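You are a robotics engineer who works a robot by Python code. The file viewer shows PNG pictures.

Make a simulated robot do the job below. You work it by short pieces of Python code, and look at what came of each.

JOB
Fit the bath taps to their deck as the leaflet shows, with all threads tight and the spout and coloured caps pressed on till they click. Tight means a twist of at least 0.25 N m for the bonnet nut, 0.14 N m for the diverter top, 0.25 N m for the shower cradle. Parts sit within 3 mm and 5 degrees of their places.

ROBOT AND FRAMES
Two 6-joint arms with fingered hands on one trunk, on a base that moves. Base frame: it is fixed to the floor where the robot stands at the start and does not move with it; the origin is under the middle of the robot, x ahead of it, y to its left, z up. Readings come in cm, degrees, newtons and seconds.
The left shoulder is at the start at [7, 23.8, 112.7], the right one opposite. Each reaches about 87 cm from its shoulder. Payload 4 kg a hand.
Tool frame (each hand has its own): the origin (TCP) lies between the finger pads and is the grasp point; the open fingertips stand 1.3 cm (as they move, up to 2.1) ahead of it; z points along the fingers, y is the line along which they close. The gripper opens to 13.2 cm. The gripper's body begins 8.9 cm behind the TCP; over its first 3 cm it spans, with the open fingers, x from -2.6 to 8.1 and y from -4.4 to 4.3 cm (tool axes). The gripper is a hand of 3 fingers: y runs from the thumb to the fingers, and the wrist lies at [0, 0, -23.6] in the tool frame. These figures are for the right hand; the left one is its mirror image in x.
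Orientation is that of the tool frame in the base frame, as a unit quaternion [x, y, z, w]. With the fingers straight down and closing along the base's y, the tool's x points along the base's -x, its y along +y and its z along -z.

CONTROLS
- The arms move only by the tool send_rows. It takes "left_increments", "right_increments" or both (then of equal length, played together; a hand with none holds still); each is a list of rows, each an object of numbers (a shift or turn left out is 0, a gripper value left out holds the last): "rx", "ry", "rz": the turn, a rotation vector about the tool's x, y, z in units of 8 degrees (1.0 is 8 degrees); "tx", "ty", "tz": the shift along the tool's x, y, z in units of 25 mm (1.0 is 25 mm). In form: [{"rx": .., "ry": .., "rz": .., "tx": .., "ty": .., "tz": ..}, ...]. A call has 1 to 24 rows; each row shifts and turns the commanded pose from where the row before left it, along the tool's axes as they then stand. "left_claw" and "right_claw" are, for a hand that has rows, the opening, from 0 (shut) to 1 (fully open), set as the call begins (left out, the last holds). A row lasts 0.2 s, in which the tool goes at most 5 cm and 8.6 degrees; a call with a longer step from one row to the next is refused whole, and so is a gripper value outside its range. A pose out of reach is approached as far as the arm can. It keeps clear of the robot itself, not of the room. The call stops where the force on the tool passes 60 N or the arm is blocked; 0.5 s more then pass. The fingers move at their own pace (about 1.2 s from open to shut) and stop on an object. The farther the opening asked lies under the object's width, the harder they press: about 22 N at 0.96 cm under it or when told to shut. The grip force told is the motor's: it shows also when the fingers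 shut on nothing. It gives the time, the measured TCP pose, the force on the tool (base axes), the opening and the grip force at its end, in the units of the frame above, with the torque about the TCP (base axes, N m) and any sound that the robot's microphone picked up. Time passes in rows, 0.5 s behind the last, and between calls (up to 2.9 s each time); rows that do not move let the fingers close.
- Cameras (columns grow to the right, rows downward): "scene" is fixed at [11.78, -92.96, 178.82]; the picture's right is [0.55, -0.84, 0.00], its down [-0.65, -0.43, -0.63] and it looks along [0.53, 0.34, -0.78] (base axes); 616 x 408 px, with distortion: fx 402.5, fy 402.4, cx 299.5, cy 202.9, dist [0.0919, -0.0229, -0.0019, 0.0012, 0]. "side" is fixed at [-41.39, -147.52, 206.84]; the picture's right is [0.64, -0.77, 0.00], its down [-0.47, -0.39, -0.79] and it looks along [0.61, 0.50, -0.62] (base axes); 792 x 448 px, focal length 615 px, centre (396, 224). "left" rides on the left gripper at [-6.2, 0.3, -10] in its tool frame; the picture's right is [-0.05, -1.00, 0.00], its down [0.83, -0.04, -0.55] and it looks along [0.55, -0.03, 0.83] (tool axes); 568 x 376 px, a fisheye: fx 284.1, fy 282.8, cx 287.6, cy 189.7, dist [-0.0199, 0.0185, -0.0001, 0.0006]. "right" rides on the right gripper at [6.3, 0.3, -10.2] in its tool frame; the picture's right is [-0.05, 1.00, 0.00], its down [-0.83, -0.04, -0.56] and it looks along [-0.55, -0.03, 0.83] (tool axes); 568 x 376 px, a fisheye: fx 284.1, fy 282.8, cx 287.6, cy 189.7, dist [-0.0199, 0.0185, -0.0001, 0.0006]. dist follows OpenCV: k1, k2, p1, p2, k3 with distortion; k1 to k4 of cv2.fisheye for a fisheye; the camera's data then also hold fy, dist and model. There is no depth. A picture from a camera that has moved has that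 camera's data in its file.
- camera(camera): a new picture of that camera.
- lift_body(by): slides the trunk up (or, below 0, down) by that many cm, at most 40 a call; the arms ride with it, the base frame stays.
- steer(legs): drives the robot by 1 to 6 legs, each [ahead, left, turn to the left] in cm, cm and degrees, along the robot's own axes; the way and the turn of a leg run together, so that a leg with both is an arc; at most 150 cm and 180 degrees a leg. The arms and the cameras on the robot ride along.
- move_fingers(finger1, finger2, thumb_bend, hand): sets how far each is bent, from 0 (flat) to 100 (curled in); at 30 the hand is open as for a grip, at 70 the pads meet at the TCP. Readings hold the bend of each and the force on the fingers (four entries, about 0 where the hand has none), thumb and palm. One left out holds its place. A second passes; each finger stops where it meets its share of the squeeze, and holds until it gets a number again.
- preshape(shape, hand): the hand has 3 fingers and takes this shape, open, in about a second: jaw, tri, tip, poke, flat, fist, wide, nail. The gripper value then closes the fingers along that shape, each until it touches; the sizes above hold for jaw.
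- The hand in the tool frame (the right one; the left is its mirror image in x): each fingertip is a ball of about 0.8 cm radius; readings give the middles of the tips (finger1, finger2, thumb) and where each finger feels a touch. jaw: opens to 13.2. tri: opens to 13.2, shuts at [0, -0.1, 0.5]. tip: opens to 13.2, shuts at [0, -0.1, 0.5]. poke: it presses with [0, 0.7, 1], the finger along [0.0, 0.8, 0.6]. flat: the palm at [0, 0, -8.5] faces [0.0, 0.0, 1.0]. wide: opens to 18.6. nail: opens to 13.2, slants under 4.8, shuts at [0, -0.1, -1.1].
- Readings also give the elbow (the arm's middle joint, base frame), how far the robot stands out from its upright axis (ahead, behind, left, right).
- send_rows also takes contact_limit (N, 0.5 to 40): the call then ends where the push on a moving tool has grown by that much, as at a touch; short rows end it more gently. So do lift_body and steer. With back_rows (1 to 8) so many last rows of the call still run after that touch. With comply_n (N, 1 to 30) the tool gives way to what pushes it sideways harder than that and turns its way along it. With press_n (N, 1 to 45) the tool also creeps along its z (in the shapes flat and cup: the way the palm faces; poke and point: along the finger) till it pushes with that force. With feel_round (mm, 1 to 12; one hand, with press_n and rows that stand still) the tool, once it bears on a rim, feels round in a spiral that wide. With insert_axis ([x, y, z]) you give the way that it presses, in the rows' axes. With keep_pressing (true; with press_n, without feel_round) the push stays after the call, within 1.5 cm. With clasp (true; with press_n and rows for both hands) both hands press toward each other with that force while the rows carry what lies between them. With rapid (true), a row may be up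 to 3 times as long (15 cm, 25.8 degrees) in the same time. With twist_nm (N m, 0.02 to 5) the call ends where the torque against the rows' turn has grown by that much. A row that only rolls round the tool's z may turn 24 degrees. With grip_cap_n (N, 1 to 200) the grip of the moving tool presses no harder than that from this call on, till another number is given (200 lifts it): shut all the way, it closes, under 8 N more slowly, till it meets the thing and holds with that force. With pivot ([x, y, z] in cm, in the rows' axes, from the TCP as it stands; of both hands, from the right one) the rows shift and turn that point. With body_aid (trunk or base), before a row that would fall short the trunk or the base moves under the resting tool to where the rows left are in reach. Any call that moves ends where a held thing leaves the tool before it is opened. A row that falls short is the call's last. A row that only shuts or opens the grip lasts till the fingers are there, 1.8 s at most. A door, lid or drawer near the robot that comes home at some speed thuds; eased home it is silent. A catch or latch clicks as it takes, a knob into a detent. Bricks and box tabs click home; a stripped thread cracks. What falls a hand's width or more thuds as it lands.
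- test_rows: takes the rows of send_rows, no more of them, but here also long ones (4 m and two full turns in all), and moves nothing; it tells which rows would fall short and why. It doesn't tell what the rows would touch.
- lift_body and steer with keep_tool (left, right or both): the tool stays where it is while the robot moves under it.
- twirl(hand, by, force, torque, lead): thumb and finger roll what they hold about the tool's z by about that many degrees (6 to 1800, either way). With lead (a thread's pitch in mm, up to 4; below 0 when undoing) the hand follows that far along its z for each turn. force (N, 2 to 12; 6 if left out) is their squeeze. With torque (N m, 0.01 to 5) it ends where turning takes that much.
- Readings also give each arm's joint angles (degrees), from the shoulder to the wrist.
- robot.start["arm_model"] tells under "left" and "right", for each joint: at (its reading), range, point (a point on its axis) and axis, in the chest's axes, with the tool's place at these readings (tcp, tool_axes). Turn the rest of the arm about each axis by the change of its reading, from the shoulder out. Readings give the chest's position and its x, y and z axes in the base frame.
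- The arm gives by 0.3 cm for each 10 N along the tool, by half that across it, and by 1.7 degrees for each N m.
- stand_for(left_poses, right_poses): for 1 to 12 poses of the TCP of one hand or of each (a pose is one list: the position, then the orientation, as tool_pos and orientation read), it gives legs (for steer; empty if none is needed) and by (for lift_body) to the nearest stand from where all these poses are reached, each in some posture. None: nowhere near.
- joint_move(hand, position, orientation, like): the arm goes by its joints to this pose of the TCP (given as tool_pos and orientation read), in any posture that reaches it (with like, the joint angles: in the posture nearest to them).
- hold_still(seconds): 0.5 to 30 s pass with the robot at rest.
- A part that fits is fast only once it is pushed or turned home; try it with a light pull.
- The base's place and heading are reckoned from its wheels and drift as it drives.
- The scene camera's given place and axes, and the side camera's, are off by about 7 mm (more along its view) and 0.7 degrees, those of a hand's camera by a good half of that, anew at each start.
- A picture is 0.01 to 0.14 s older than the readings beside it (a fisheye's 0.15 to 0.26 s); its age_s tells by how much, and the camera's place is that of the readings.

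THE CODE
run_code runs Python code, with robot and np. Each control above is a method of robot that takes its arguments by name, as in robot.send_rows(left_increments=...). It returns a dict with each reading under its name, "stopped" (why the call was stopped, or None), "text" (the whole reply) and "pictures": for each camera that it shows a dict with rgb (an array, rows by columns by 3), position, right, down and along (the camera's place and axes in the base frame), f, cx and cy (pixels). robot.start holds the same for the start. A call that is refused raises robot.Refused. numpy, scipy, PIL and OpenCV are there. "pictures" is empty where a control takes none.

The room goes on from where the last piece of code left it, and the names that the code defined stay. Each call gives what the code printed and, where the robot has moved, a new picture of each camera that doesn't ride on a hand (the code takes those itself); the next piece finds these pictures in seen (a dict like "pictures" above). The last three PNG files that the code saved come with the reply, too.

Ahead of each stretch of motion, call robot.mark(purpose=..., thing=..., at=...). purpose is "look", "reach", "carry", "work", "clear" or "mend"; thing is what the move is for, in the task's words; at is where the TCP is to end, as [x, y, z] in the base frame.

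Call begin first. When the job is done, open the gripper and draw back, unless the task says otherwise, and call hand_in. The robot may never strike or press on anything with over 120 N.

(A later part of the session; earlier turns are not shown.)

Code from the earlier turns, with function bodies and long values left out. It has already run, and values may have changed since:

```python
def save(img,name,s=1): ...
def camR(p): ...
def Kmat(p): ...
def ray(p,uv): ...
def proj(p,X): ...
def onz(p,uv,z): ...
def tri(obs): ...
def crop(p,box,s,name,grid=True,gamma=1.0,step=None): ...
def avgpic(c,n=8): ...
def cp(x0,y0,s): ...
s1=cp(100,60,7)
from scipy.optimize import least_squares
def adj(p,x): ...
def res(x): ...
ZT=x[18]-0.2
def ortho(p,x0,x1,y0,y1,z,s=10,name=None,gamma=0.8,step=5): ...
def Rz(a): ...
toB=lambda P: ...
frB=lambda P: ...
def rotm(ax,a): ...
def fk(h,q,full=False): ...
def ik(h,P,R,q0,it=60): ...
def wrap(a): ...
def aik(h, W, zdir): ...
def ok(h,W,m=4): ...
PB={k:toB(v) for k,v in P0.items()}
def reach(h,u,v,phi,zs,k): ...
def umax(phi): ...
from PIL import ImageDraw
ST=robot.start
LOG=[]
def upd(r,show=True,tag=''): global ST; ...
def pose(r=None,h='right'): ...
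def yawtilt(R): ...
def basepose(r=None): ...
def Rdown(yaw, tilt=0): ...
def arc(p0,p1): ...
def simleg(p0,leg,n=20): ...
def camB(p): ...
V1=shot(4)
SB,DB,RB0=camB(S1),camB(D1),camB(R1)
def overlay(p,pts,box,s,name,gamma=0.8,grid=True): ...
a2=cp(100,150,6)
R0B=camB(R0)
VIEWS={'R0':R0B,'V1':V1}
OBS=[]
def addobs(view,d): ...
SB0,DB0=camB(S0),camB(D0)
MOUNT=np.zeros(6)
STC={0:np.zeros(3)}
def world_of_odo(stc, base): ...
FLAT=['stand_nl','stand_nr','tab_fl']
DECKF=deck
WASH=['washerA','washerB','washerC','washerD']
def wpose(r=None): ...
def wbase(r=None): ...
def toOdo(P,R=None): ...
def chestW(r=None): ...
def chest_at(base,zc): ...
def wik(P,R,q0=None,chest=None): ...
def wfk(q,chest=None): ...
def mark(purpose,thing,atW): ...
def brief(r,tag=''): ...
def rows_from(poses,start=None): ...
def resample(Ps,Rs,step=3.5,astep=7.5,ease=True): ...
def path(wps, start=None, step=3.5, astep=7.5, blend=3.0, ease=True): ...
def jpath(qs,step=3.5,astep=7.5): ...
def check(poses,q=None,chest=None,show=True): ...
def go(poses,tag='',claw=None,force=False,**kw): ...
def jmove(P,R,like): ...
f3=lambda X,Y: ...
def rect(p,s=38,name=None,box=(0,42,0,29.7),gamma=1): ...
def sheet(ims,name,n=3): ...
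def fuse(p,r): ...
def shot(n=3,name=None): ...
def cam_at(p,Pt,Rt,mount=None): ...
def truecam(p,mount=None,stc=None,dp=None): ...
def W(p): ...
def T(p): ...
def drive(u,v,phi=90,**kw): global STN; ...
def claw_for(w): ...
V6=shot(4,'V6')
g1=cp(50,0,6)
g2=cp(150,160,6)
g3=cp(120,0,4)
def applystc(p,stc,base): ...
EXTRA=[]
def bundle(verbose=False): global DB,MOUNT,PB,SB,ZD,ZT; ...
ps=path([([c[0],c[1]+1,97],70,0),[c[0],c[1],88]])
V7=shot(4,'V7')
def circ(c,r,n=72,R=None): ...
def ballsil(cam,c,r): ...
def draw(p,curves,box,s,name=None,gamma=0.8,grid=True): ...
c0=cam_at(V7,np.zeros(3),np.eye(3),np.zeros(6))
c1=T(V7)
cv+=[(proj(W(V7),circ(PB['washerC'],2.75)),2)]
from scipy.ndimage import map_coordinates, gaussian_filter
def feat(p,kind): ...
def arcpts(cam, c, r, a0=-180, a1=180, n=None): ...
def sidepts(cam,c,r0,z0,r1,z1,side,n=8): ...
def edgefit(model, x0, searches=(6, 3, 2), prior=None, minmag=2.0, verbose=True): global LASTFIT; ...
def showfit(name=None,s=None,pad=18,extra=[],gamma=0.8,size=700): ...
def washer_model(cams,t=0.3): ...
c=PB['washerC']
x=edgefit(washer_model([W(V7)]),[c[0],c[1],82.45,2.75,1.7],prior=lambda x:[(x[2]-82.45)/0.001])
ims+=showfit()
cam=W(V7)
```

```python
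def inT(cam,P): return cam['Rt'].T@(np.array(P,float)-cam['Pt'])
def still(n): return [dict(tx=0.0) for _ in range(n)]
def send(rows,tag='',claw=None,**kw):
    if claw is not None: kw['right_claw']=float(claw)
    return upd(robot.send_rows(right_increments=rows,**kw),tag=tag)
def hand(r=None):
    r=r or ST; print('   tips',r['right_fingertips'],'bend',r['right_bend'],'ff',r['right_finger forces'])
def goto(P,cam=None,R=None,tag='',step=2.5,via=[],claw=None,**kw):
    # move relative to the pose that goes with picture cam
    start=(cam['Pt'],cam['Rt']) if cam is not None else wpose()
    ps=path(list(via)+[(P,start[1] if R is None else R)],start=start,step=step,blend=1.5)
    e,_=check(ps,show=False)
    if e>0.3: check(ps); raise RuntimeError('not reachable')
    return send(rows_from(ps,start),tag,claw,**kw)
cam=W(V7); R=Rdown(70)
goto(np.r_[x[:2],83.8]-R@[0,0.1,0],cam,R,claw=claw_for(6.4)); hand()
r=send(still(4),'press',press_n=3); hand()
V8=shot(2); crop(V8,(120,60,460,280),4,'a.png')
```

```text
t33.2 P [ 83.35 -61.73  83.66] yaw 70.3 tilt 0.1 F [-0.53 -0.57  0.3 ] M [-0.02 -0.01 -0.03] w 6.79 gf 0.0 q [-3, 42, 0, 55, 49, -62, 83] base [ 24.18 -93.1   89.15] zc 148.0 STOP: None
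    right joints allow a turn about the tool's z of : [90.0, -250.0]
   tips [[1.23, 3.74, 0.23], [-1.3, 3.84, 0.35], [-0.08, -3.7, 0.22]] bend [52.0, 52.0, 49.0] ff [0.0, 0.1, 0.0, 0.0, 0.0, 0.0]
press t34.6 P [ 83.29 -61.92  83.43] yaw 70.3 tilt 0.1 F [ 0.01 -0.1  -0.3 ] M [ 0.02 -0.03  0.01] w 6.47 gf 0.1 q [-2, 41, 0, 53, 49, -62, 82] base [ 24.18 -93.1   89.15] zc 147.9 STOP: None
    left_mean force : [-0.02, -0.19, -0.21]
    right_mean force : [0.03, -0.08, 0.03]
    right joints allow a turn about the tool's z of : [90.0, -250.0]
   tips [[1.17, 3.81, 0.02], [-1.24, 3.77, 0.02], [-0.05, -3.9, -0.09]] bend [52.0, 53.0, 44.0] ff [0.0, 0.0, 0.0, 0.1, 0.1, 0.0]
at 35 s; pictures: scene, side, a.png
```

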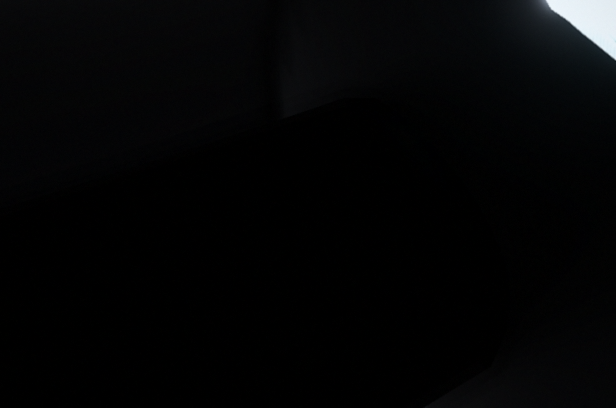

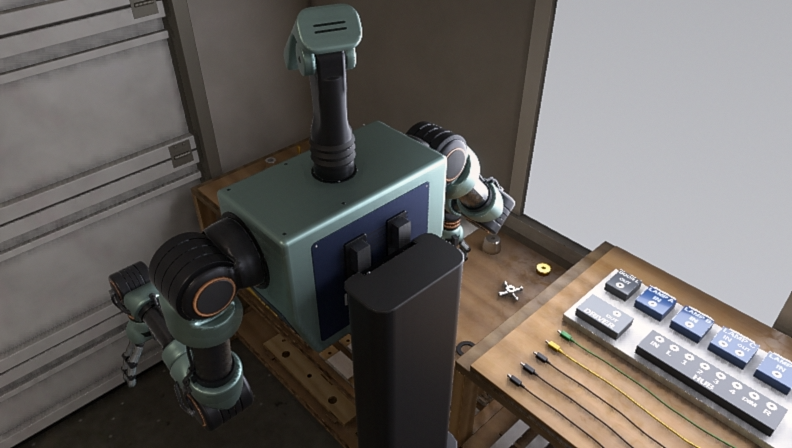

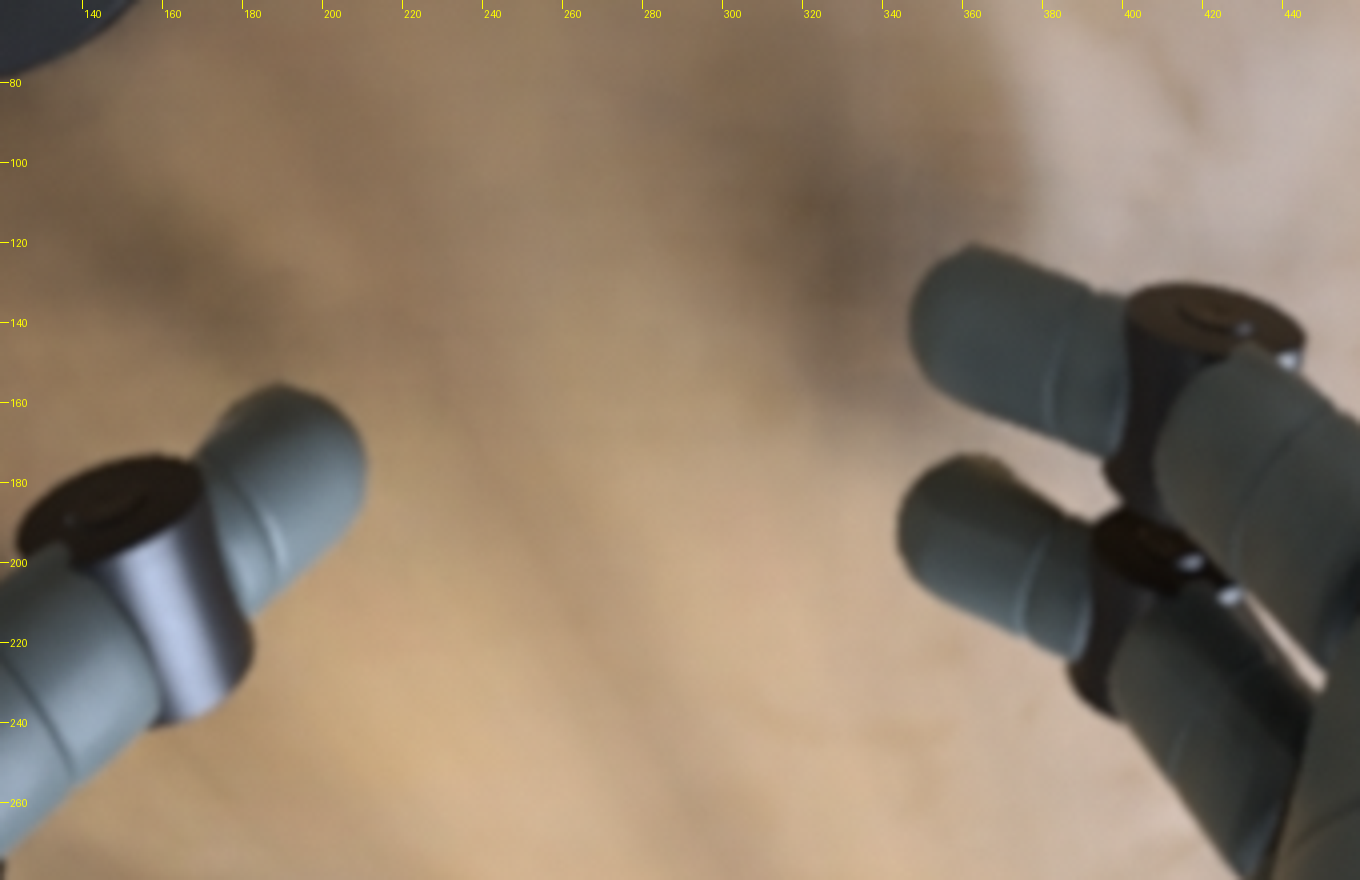

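```python
V8b=shot(3)
sheet([crop(V8,(0,0,568,376),1.6,None),crop(V8b,(0,0,568,376),1.6,None)],'a.png')
print(LOG[-2]['text']); print(LOG[-1]['text'])
```

```text
time: 33.2
left_tool_pos: [-5.64, -51.25, 98.05]
left_orientation: [-0.663, 0.748, 0.001, -0.001]
left_contact_force: [-0.1, -0.1, 0.0]
left_moment: [0.01, 0.0, -0.03]
left_gripper_width: 13.17
left_finger_force: 0.0
left_shape: jaw
left_bend: [30.0, 30.0, 30.0]
left_finger forces: [0.0, 0.1, 0.0, 0.0, 0.1, 0.1]
left_fingertips: [[-1.21, 7.39, 0.47], [1.22, 7.43, 0.49], [-0.02, -7.43, 0.38]]
left_joint angles: [3.5, 0.0, 0.0, 102.0, -0.1, -105.5, 90.0]
left_elbow: [-9.87, -82.49, 116.07]
right_tool_pos: [75.18, -71.99, 83.66]
right_orientation: [0.847, 0.532, 0.0, -0.001]
right_contact_force: [-0.6, -0.5, 0.3]
right_moment: [-0.02, -0.01, -0.03]
right_gripper_width: 6.79
right_finger_force: 0.0
right_shape: nail
right_bend: [52.0, 52.0, 49.0]
right_finger forces: [0.0, 0.1, 0.0, 0.0, 0.0, 0.0]
right_fingertips: [[1.23, 3.74, 0.23], [-1.3, 3.84, 0.35], [-0.08, -3.7, 0.22]]
right_joint angles: [-2.7, 41.9, 0.0, 54.6, 49.2, -62.0, 82.8]
right_elbow: [58.66, -93.45, 123.97]
right joints allow a turn about the tool's z of: [90.0, -250.0]
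trunk travel left (down, up): [-92.5, 1.5]
robot x, y, heading: [13.04, -96.95, 83.1]
stands out: [52.1, 27.1, 32.0, 66.5]
chest position: [12.88, -96.85, 148.04]
chest axes: [[0.1197, 0.9928, -0.0021], [-0.9928, 0.1197, 0.001], [0.0012, 0.0019, 1.0]]
time: 34.6
left_tool_pos: [-5.64, -51.3, 98.06]
left_orientation: [-0.663, 0.748, 0.001, -0.001]
left_contact_force: [1.2, -0.6, -1.2]
left_mean force: [-0.02, -0.19, -0.21]
left_moment: [0.0, 0.01, 0.02]
left_gripper_width: 13.17
left_finger_force: 0.1
left_shape: jaw
left_bend: [30.0, 30.0, 30.0]
left_finger forces: [0.1, 0.1, 0.1, 0.0, 0.0, 0.0]
left_fingertips: [[-1.21, 7.39, 0.47], [1.22, 7.43, 0.49], [-0.02, -7.43, 0.38]]
left_joint angles: [3.5, 0.0, 0.0, 102.0, -0.1, -105.5, 90.0]
left_elbow: [-9.87, -82.49, 116.07]
right_tool_pos: [75.1, -72.17, 83.43]
right_orientation: [0.847, 0.532, 0.001, 0.0]
right_contact_force: [0.0, -0.1, -0.3]
right_mean force: [0.03, -0.08, 0.03]
right_moment: [0.02, -0.03, 0.01]
right_gripper_width: 6.47
right_finger_force: 0.1
right_shape: nail
right_bend: [52.0, 53.0, 44.0]
right_finger forces: [0.0, 0.0, 0.0, 0.1, 0.1, 0.0]
right_fingertips: [[1.17, 3.81, 0.02], [-1.24, 3.77, 0.02], [-0.05, -3.9, -0.09]]
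right_joint angles: [-2.0, 41.3, 0.0, 53.4, 48.7, -61.5, 82.2]
right_elbow: [58.12, -92.92, 123.81]
right joints allow a turn about the tool's z of: [90.0, -250.0]
trunk travel left (down, up): [-92.5, 1.5]
robot x, y, heading: [13.04, -96.95, 83.1]
stands out: [52.0, 27.1, 32.0, 66.7]
chest position: [12.72, -96.93, 147.91]
chest axes: [[0.1197, 0.9928, -0.0016], [-0.9928, 0.1197, 0.0011], [0.0012, 0.0015, 1.0]]
at 35 s; pictures: a.png
```

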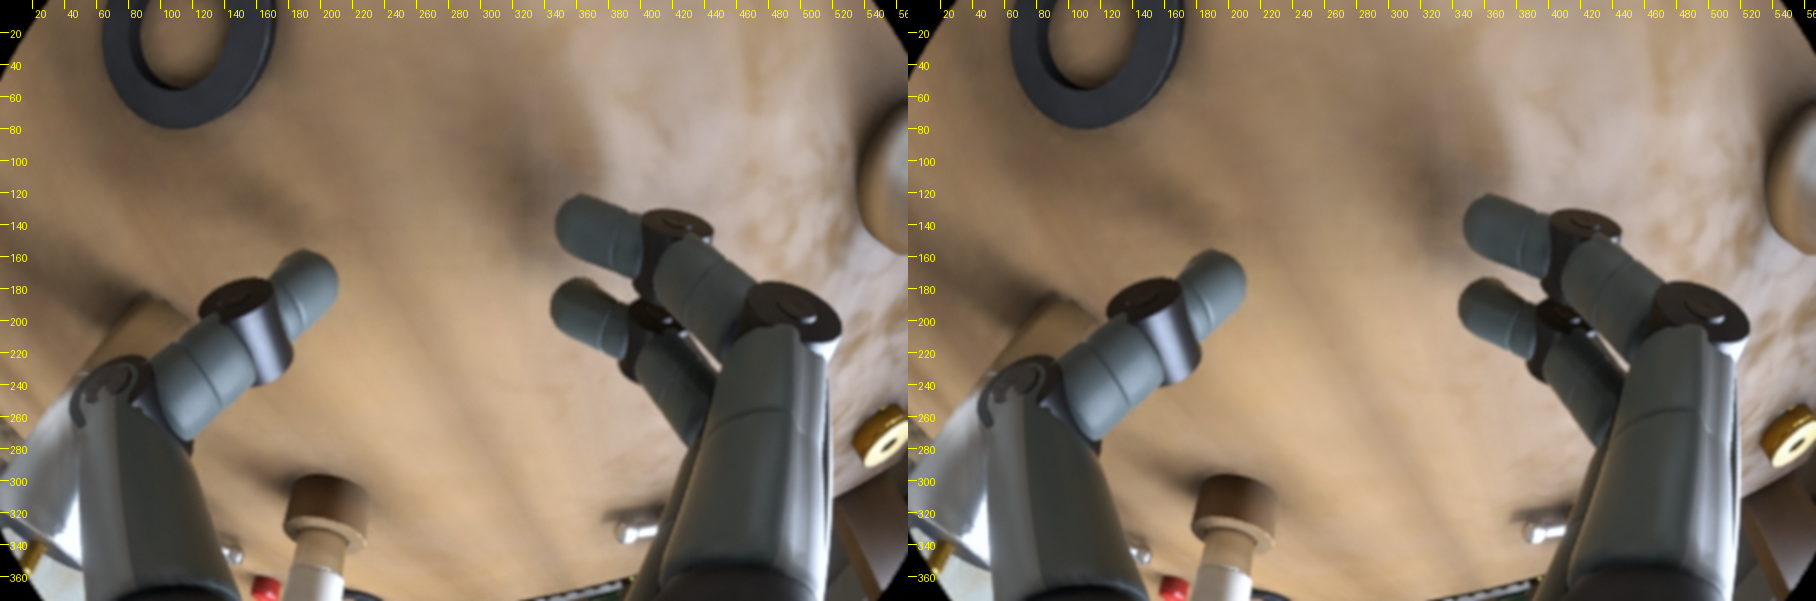

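```python
cam=W(V8b); c=onz(cam,(117,22),82.45); print(c)
x=edgefit(washer_model([cam]),[c[0],c[1],82.45,2.8,1.65],searches=(10,6,3,2),prior=lambda x:[(x[2]-82.45)/0.001]); showfit('a.png')
x2=edgefit(washer_model([cam]),x,prior=lambda x:[(x[3]-2.8)/0.001,(x[4]-1.65)/0.001])
```

```text
[ 79.8  -53.29  82.45]
fit [79.604, -52.966, 82.45, 2.808, 1.558] n 68 / 116 med|r| 0.23
fit [79.619, -52.978, 82.478, 2.8, 1.556] n 68 / 116 med|r| 0.18
at 35 s; pictures: a.png
```

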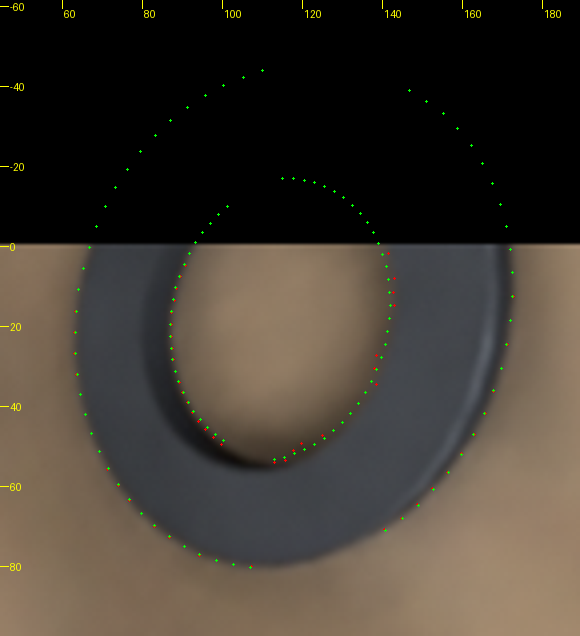

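```python
_edgefit=edgefit
def efit(model,x0,fix=(),searches=(6,3,2),**kw):
    x0=np.array(x0,float); fr=[i for i in range(len(x0)) if i not in fix]
    def full(y):
        x=x0.copy(); x[fr]=y; return x
    v=kw.pop('verbose',True)
    import io,contextlib
    buf=io.StringIO()
    with contextlib.redirect_stdout(buf): y=_edgefit(lambda y:model(full(y)),x0[fr],searches,**kw)
    if v: print('fit',np.round(full(y),3).tolist(),buf.getvalue().split('] ')[-1].strip())
    return full(y)
def washer_model(cams):
    # x: u,v,ztop,ro,ri,t
    def m(x):
        out=[]
        for cam in cams:
            L=feat(cam,'r'); Bl=feat(cam,'b'); c=x[:3]; cb=c-[0,0,x[5]]
            out+=[(cam,L,arcpts(cam,c,x[3],95,265),1),(cam,L,arcpts(cam,cb,x[3],-60,60),1),(cam,L,arcpts(cam,c,x[4],-85,85),-1),(cam,L,arcpts(cam,cb,x[4],130,230),-1),(cam,Bl,arcpts(cam,c,x[4],140,220),1)]
        return out
    return m
xa=efit(washer_model([W(V8b)]),[79.6,-53,82.55,2.8,1.62,0.4],fix=[2]); ims=showfit()
xb=efit(washer_model([W(V7)]),[83.3,-62.05,82.55,2.8,1.62,0.4],fix=[2]); sheet(ims+showfit(),'b.png')
mark('mend','washer',[79.6,-53,83])
cam=W(V8b); P=cam['Pt']
goto(np.r_[xa[:2],84.6]-R@[0,0.1,0],cam,R,via=[P+[0,0,2.2],np.r_[xa[:2],85.6]],step=1.8); hand()
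V9=shot(3); cam=W(V9); x=efit(washer_model([cam]),xa,fix=[2]); showfit('a.png',pad=50); print(inT(cam,x[:3]))
```

```text
fit [79.598, -52.995, 82.55, 2.736, 1.669, 0.552] n 71 / 128 med|r| 0.12
fit [83.326, -62.035, 82.55, 2.782, 1.66, 0.411] n 121 / 128 med|r| 0.10
 t37.2 P [ 79.63 -52.88  84.46] yaw 69.9 tilt 0.3 F [ 0.25 -0.37  0.1 ] M [ 0.   -0.01 -0.04] w 6.42 gf 0.0 q [14, 34, 0, 45, 36, -67, 84] base [ 24.18 -93.1   89.15] zc 148.1 STOP: None
    right joints allow a turn about the tool's z of : [80.0, -250.0]
   tips [[1.19, 4.02, -0.01], [-1.25, 4.0, 0.04], [0.01, -4.06, -0.03]] bend [51.0, 52.0, 42.0] ff [0.0, 0.0, 0.0, 0.0, 0.0, 0.0]
fit [79.816, -52.825, 82.55, 2.754, 1.65, 0.459] n 122 / 128 med|r| 0.10
[0.15 0.12 1.89]
at 37 s; pictures: scene, side, b.png, a.png
```

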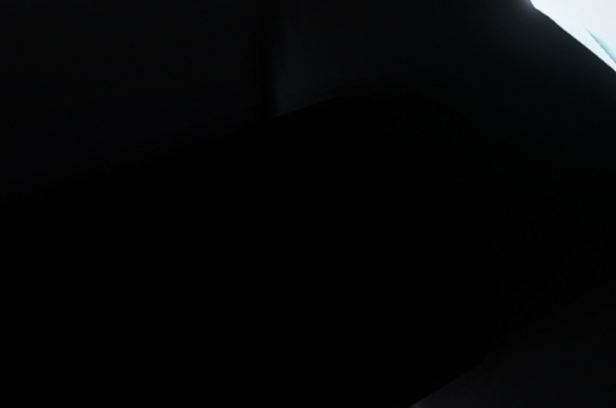

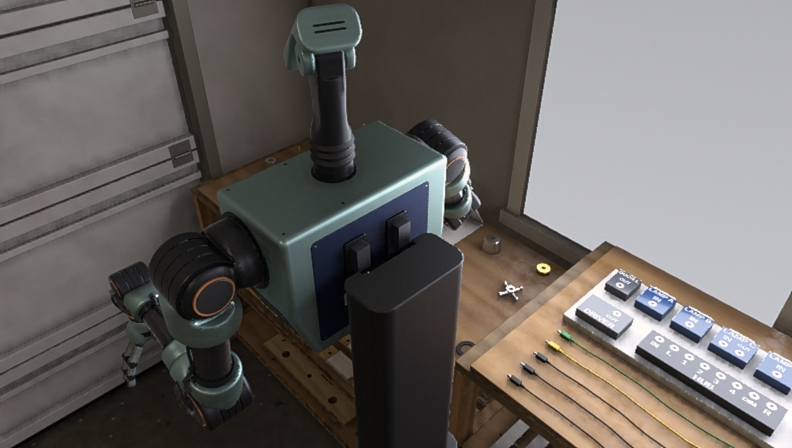

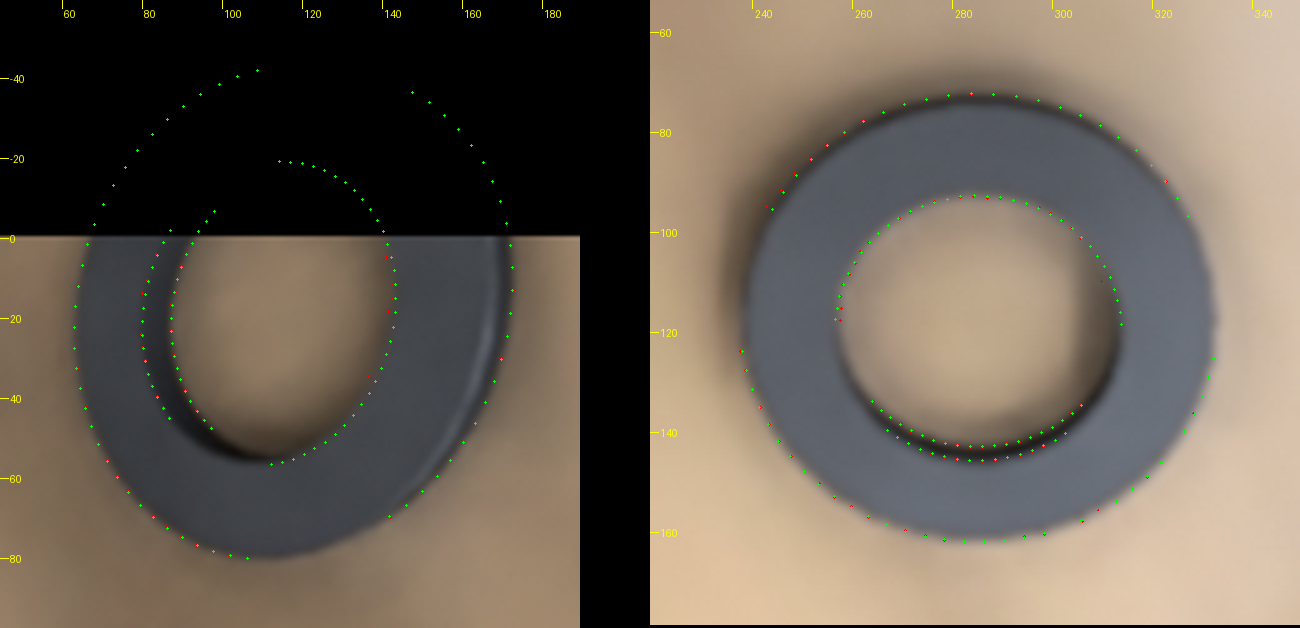

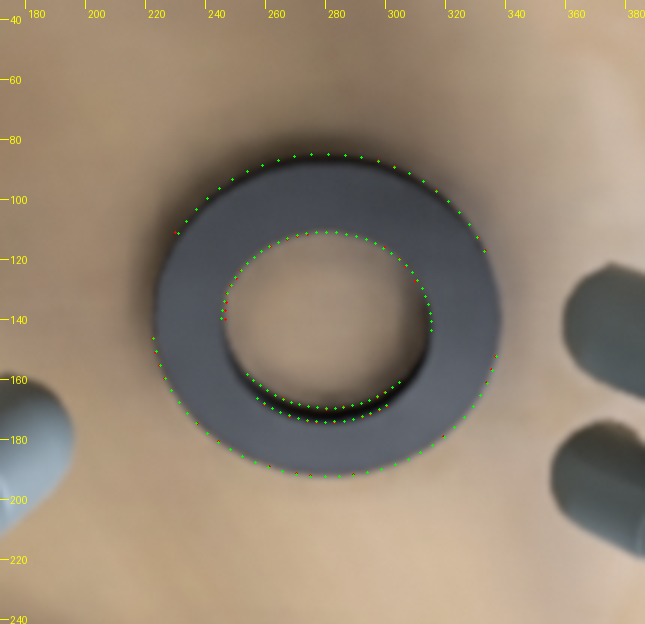

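```python
def row(x=0,y=0,z=0,rz=0,rx=0,ry=0): return dict(tx=float(x)/2.5,ty=float(y)/2.5,tz=float(z)/2.5,rz=float(rz)/8,rx=float(rx)/8,ry=float(ry)/8)
mark('reach','washer',[79.8,-52.8,83])
r=send([row(0.08,0,0.55),row(0.07,0,0.5)]+still(6),'press',press_n=3); hand()
V10=shot(2); cam=W(V10); x=efit(washer_model([cam]),x,fix=[2]); showfit('a.png',pad=50); print(inT(cam,x[:3]))
```

```text
press t39.0 P [ 79.61 -52.65  82.51] yaw 69.9 tilt 0.1 F [-0.04 -0.51  0.3 ] M [0.03 0.03 0.01] w 6.42 gf 0.1 q [19, 32, 0, 35, 34, -62, 80] base [ 24.18 -93.1   89.15] zc 148.1 STOP: None
    left_mean force : [-0.09, 0.03, -0.03]
    right_mean force : [-0.04, 0.2, -0.42]
    right joints allow a turn about the tool's z of : [90.0, -250.0]
   tips [[1.19, 4.02, -0.01], [-1.25, 4.0, 0.04], [0.01, -4.06, -0.03]] bend [51.0, 52.0, 42.0] ff [0.0, 0.0, 0.0, 0.0, 0.0, 0.0]
fit [79.656, -52.777, 82.55, 2.718, 1.631, 0.474] n 121 / 128 med|r| 0.13
[-0.1   0.07 -0.1 ]
at 39 s; pictures: scene, side, a.png
```

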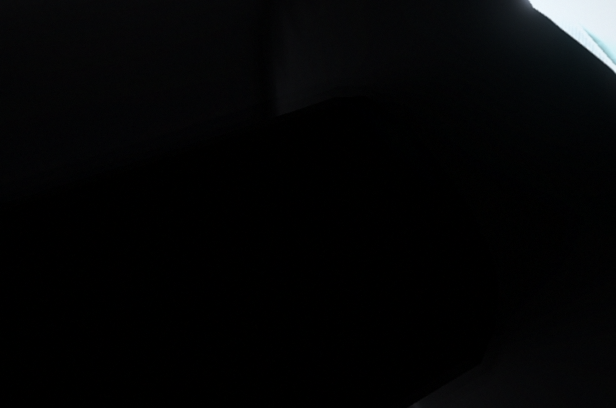

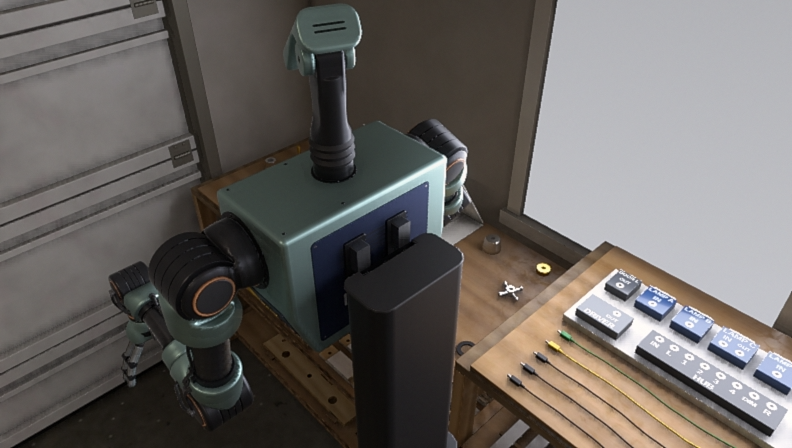

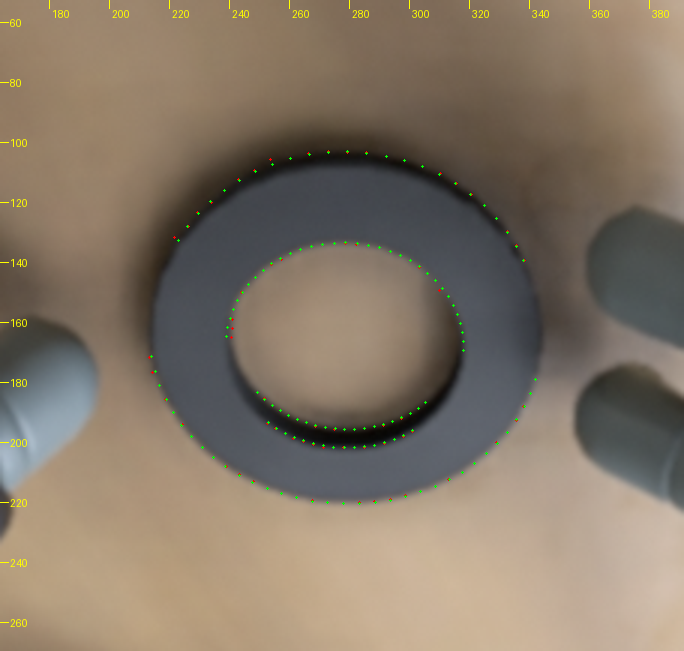

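```python
r=send(still(6),'press',press_n=3); hand()
V11=shot(2); cam=W(V11); x=efit(washer_model([cam]),x,fix=[2]); showfit('a.png',pad=50); print(inT(cam,x[:3]),cam['Pt'])
```

```text
press t40.6 P [ 79.67 -52.52  82.06] yaw 69.8 tilt 0.2 F [0.52 0.67 4.6 ] M [-0.05 -0.11  0.01] w 6.39 gf 0.0 q [20, 31, 0, 33, 34, -61, 79] base [ 24.18 -93.1   89.15] zc 148.0 STOP: None
    left_mean force : [0.24, 0.19, 0.0]
    right_mean force : [-0.03, -0.04, 1.2]
    right_touch : [[1.14, 3.98, 0.86], [-1.21, 4.0, 0.95], [-0.06, -4.39, 0.94]]
    right joints allow a turn about the tool's z of : [90.0, -250.0]
   tips [[1.19, 4.02, -0.01], [-1.25, 4.0, 0.04], [0.01, -4.06, -0.03]] bend [51.0, 52.0, 42.0] ff [3.4, 0.6, 0.0, 0.1, 0.6, 0.0]
fit [79.672, -52.774, 82.55, 2.744, 1.646, 0.487] n 121 / 128 med|r| 0.12
[-0.17  0.08 -0.53] [ 79.66 -52.59  82.02]
at 41 s; pictures: scene, side, a.png
```

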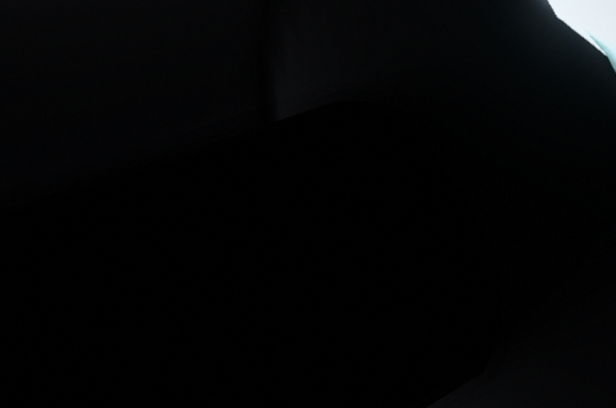

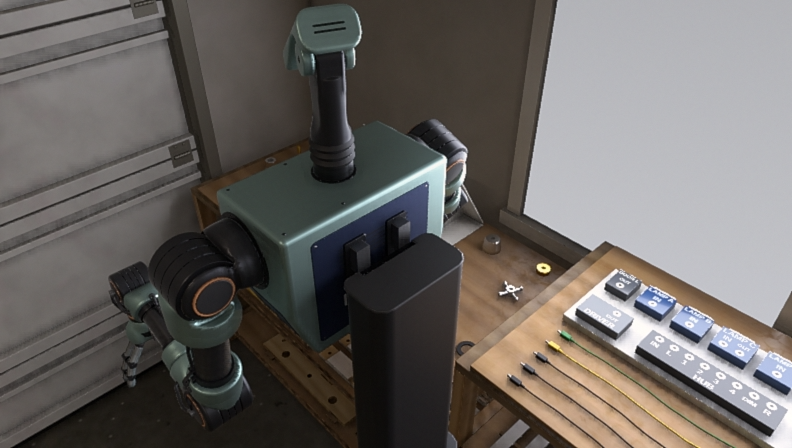

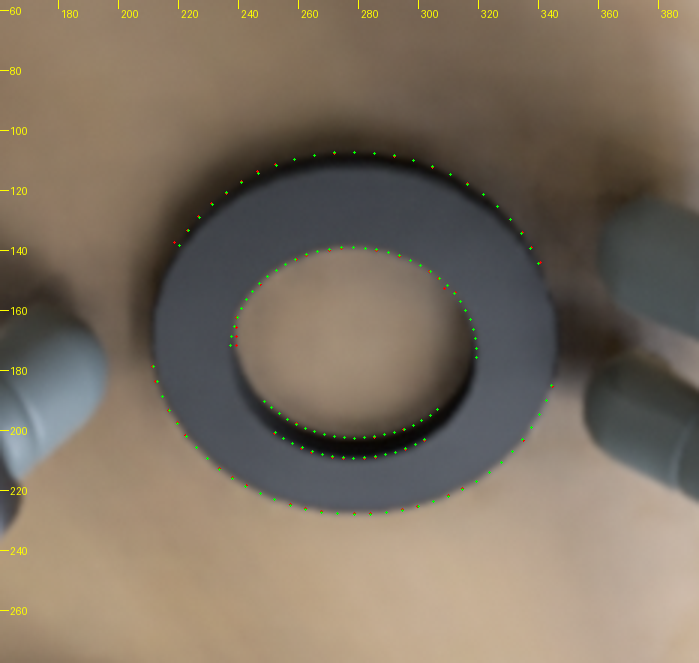

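```python
def tiparc(cam,c,r,a0,a1,n=16):
    d=np.array(c)-cam['position']; L=np.linalg.norm(d); d/=L
    a=np.array([0,1.,0]); a-=d*(a@d); a/=np.linalg.norm(a); b=np.cross(d,a)
    if b[0]<0: b=-b    # b points to the picture's top
    t=np.radians(np.linspace(a0,a1,n)); N=np.cos(t)[:,None]*a+np.sin(t)[:,None]*b; Tn=-np.sin(t)[:,None]*a+np.cos(t)[:,None]*b
    return np.array(c)-d*r*r/L+r*np.sqrt(1-(r/L)**2)*N,N,Tn
def tipmodel(views):
    def m(x):
        out=[]
        for p,arcs in views:
            cam=cam_at(p,np.zeros(3),np.eye(3),np.r_[x[:3],MOUNT[3:]])
            for t,(a0,a1) in zip(p['tips'],arcs): out.append((cam,feat(p,'rgb'),tiparc(cam,t,x[3],a0,a1),0))
        return out
    return m
V1['tips']=np.array(LOG[1]['right_fingertips'])
for vs in ([(V9,[(130,240),(130,230),(-45,60)])],[(V1,[(100,190),(100,190),(0,90)])],[(V9,[(130,240),(130,230),(-45,60)]),(V1,[(100,190),(100,190),(0,90)])]):
    xx=efit(tipmodel(vs),[-0.65,0.36,0,0.78],searches=(8,5,3,2))
ims=showfit(size=1500); sheet(ims,'a.png',1)
```

```text
fit [-0.553, 0.413, 0.275, 0.661] n 45 / 48 med|r| 0.41
fit [-0.724, 0.396, 0.248, 0.658] n 44 / 48 med|r| 0.28
fit [-0.696, 0.387, 0.372, 0.727] n 84 / 96 med|r| 0.49
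at 41 s; pictures: a.png
```

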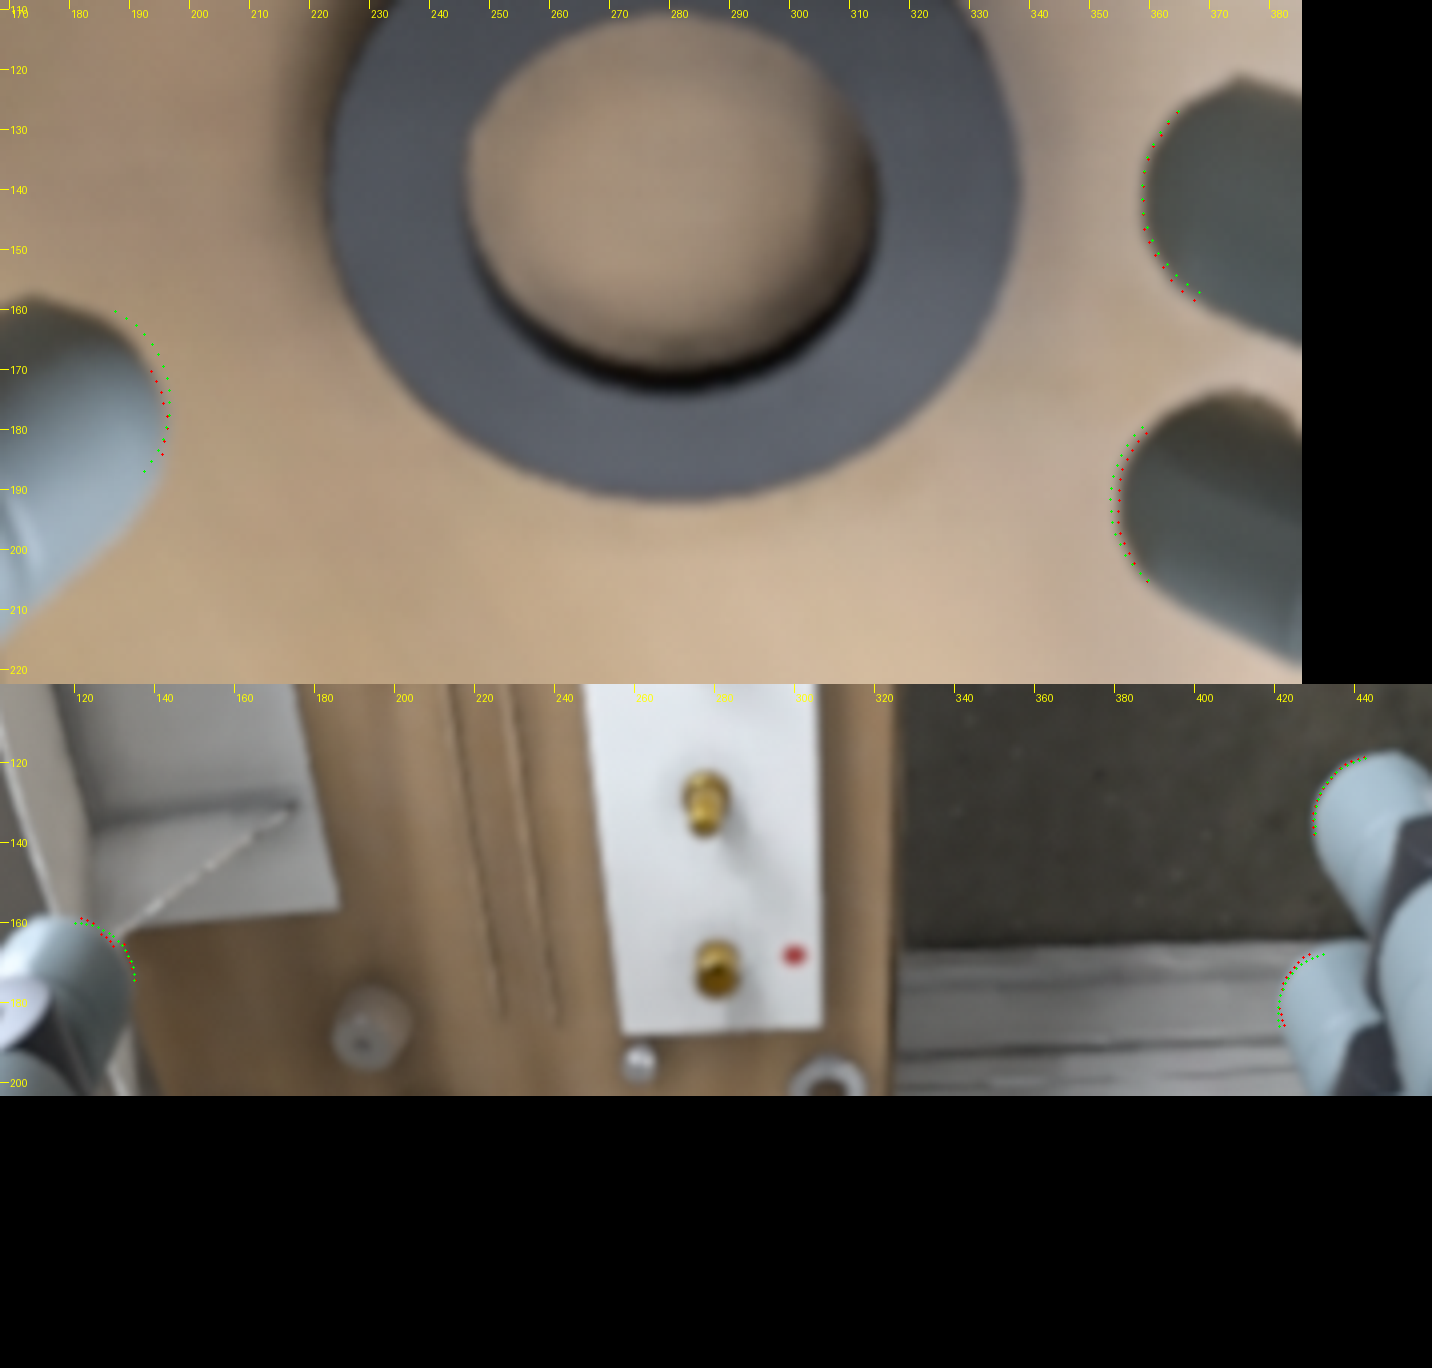

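```python
EXTRA[:]=[lambda x,g:(x[12:15]-[-0.72,0.39,0.45])/[0.08,0.04,0.12], lambda x,g:[(x[18]-81.2)/0.1]]
for nm,p,k,c in [('V7',V7,'washerC',[83.3,-62.05]),('V8',V8b,'washerC2',[79.6,-53]),('V9',V9,'washerC2',[79.8,-52.8]),('V10',V10,'washerC2',[79.66,-52.8]),('V11',V11,'washerC2',[79.66,-52.8])]:
    cam=W(p); xx=efit(washer_model([cam]),[c[0],c[1],82.55,2.75,1.65,0.47],fix=[2],verbose=False)
    VIEWS[nm]=p; addobs(nm,{k:proj(cam,xx[:3])})
PB['washerC2']=np.array([79.7,-52.8,82.])
WASH=['washerA','washerB','washerC','washerD']
EXTRA.append(lambda x,g:[(g('washerC2')[2]-x[18]-0.48)/0.05])
C=bundle(True); COR=V11['cor']
for p,c in [(V7,PB['washerC']),(V9,PB['washerC2']),(V10,PB['washerC2']),(V11,PB['washerC2'])]:
    cam=W(p); xx=efit(washer_model([cam]),[c[0],c[1],ZT+0.48,2.8,1.7,0.47],fix=[2]); print(inT(cam,xx[:3]))
```

```text
rms 0.66 mount [-0.7   0.39  0.5  -0.04 -0.12 -0.2 ] +- [0.07 0.04 0.1  0.06 0.06 0.12] ZT 81.32 ZD 84.40 {0: array([-0.21, -0.1 , -0.  ]), 1: array([-0.57,  0.92, -0.95]), 2: array([-0.91,  1.32, -1.12])}
  big R0 deck_fl [-1.29 -0.32]
  big V1 bluecart [0.02 1.27]
  big V3 deck_fl [-1.35  0.42]
  big V2 deck_nl [-0.29  1.21]
{'bluecap': [83.01, -33.42, 82.26], 'bluecart': [85.91, 5.82, 89.46], 'bluedot': [56.6, -33.3, 84.41], 'cold': [61.85, -33.27, 87.45], 'cradle': [75.86, 19.75, 86.04], 'deck_fl': [68.82, -3.4, 84.41], 'deck_fr': [68.84, -49.33, 84.39], 'deck_frb': [68.62, -49.37, 81.38], 'deck_nl': [54.87, -3.34, 84.39], 'deck_nr': [54.85, -49.42, 84.41], 'divtop': [68.1, 0.29, 83.04], 'handleF': [89.08, -81.72, 83.58], 'handleN': [60.64, -73.28, 83.61], 'handset': [72.88, -72.43, 95.51], 'hot': [61.88, -9.35, 87.53], 'leaf_br': [108.12, -13.6, 82.61], 'leaf_tl': [93.33, -55.38, 107.93], 'leaf_tr': [93.09, -13.43, 108.03], 'nut1': [80.91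, -40.42, 82.94], 'nut2': [103.94, -82.5, 82.97], 'redcap': [59.05, -82.88, 82.33], 'redcart': [85.9, 15.65, 89.57], 'reddot': [56.61, -9.2, 84.41], 'ring': [54.28, 4.09, 82.37], 'shroudL': [88.12, -4.09, 85.57], 'shroudR': [100.9, -64.89, 85.61], 'sill': [112.08, -58.43, 87.25], 'spig': [61.84, -21.38, 89.97], 'spouttop': [71.73, -61.45, 91.23], 'stand_fr': [107.9, -55.51, 82.03], 'stand_nl': [88.93, -13.35, 81.5], 'stand_nr': [89.01, -55.61, 81.56], 'stand_tl': [93.36, -12.98, 107.47], 'stand_tr': [93.07, -55.47, 108.03], 'stub4': [61.84, -44.26, 86.37], 'tab_fl': [109.46, 30.44, 81.5], 'washerA': [102.18, 6.42, 81.62], 'washerB': [64.07, 12.98, 81.52], 'washerC': [83.36, -62.08, 81.59], 'washerC2': [79.7, -52.91, 81.8], 'washerD': [64.29, -87.15, 81.5]}
fit [83.402, -62.094, 81.804, 2.815, 1.68, 0.416] n 121 / 128 med|r| 0.10
[-0.03  0.34  6.17]
fit [79.852, -52.913, 81.804, 2.796, 1.676, 0.465] n 122 / 128 med|r| 0.10
[0.02 0.13 2.64]
fit [79.681, -52.883, 81.804, 2.768, 1.661, 0.484] n 121 / 128 med|r| 0.15
[-0.26  0.08  0.64]
fit [79.698, -52.883, 81.804, 2.796, 1.678, 0.496] n 121 / 128 med|r| 0.12
[-0.33  0.09  0.22]
at 41 s; pictures: none, as the robot has not moved
```

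```python
r=send([row(-0.12),row(-0.1)]+still(5),'pinch',claw=0,press_n=3,grip_cap_n=5); hand()
Va=shot(2)
r=send([row(z=-0.5)]+[row(z=-0.8)]*3,'lift'); hand()
Vb=shot(3)
sheet([crop(Va,(150,60,420,280),3,None),crop(Vb,(150,60,420,280),3,None)],'a.png')
```

```text
pinch t42.5 P [ 79.54 -52.74  81.94] yaw 70.0 tilt 0.2 F [-0.92  0.08  0.4 ] M [-0.04  0.01  0.  ] w 1.94 gf 0.0 q [20, 31, 0, 33, 34, -61, 79] base [ 24.35 -93.19  89.28] zc 147.9 STOP: None
    left_mean force : [-0.02, 0.08, 0.03]
    right_mean force : [0.01, 0.46, -0.17]
    right joints allow a turn about the tool's z of : [90.0, -250.0]
   tips [[1.12, 1.4, -1.02], [-1.17, 1.45, -1.11], [0.03, -2.03, -1.11]] bend [71.0, 71.0, 52.0] ff [0.1, 0.0, 0.1, 0.1, 0.0, 0.1]
lift t44.2 P [ 79.69 -52.89  84.86] yaw 70.0 tilt 0.1 F [-0.19 -0.12 -0.3 ] M [ 0.01 -0.02  0.05] w 0.0 gf 5.5 q [13, 34, 0, 47, 36, -68, 85] base [ 24.35 -93.19  89.28] zc 147.9 STOP: None
    right joints allow a turn about the tool's z of : [80.0, -250.0]
   tips [[1.17, 0.32, -1.22], [-1.19, 0.3, -1.27], [0.03, -0.66, -1.24]] bend [77.0, 77.0, 89.0] ff [0.1, 0.1, 0.0, 0.1, 0.0, 0.0]
at 44 s; pictures: scene, side, a.png
```

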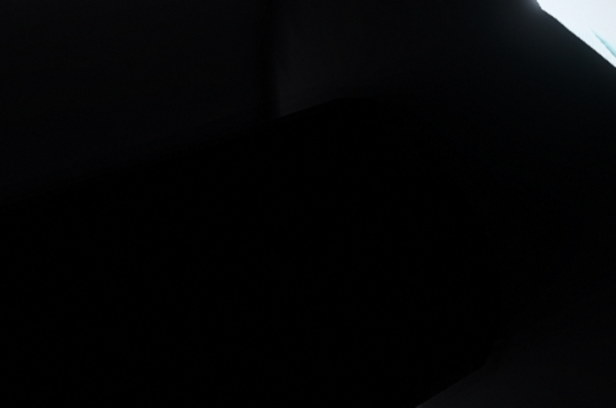

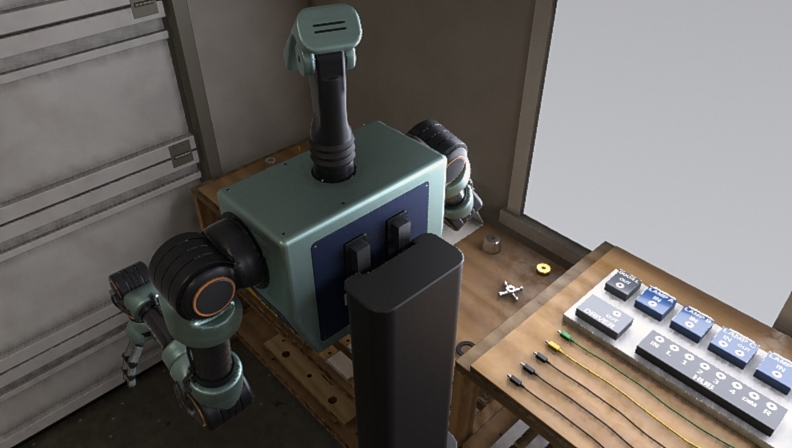

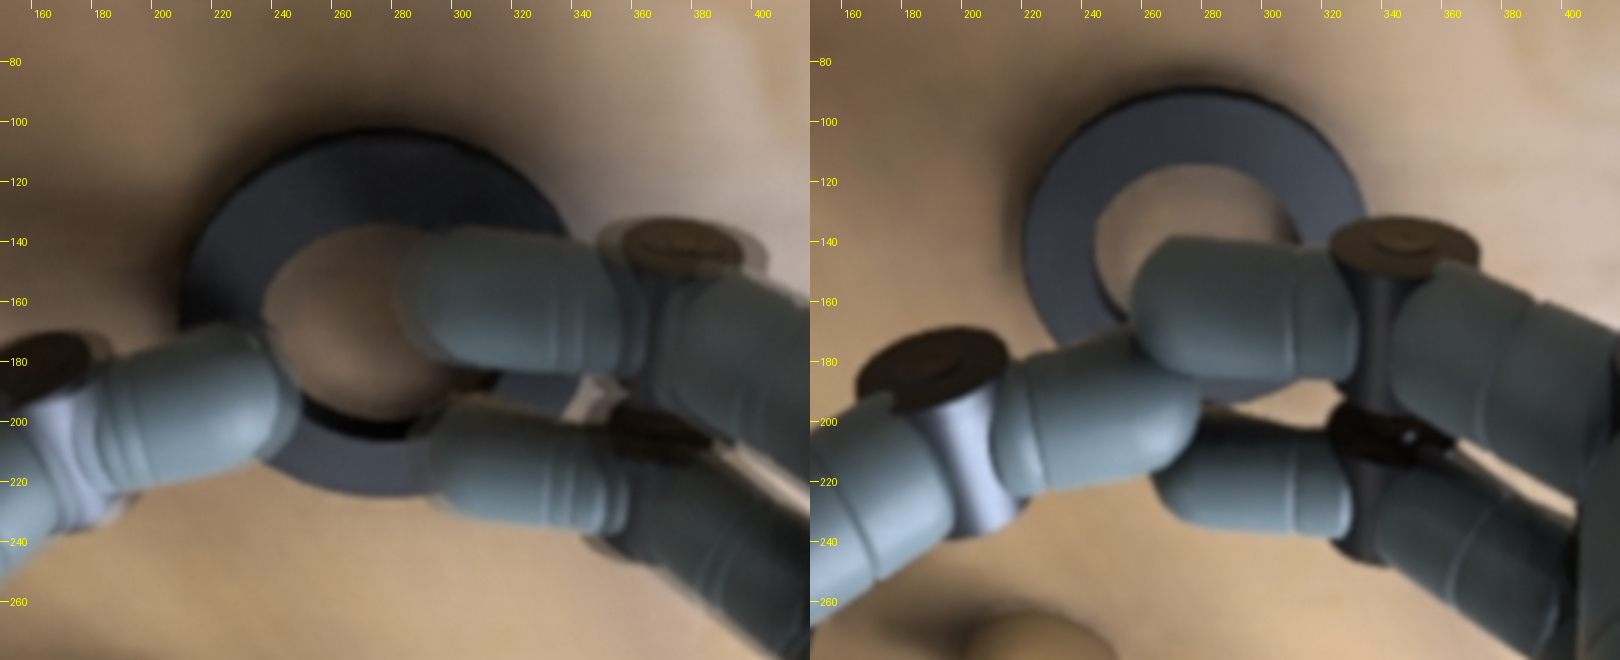

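```python
mark('mend','washer',[79.7,-52.8,82.5])
r=upd(robot.preshape(shape='tip',hand='right')); hand()
r=send(still(1),'set',claw=claw_for(6.5)); hand()
V12=shot(3); cam=W(V12); x=efit(washer_model([cam]),[79.7,-52.8,ZT+0.48,2.8,1.68,0.48],fix=[2,5]); showfit('a.png',pad=70); print(inT(cam,x[:3]))
```

```text
t45.1 P [ 79.51 -52.78  84.84] yaw 70.0 tilt 0.2 F [-0.57 -0.27  1.2 ] M [-0.02  0.04 -0.03] w 12.42 gf 0.1 q [13, 34, 0, 47, 36, -68, 85] base [ 24.35 -93.19  89.28] zc 147.9 STOP: None
   tips [[1.21, 7.11, 0.66], [-1.24, 7.06, 0.61], [0.02, -6.99, 0.6]] bend [32.0, 32.0, 33.0] ff [0.0, 0.0, 0.1, 0.0, 0.0, 0.0]
set t47.3 P [ 79.51 -52.78  84.85] yaw 70.0 tilt 0.2 F [ 0.12 -0.19 -0.1 ] M [ 0.01  0.   -0.03] w 6.52 gf 0.0 q [13, 34, 0, 47, 36, -68, 85] base [ 24.35 -93.19  89.28] zc 147.9 STOP: None
    left_mean force : [-0.04, 0.22, 0.0]
    right_mean force : [0.13, 0.12, -0.16]
    right joints allow a turn about the tool's z of : [80.0, -250.0]
   tips [[1.26, 4.0, 0.49], [-1.22, 4.01, 0.53], [0.05, -4.18, 0.42]] bend [51.0, 51.0, 50.0] ff [0.0, 0.0, 0.1, 0.1, 0.0, 0.0]
fit [79.601, -52.9, 81.804, 2.801, 1.679, 0.48] n 125 / 128 med|r| 0.11
[-0.07  0.08  3.02]
at 47 s; pictures: scene, side, a.png
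```

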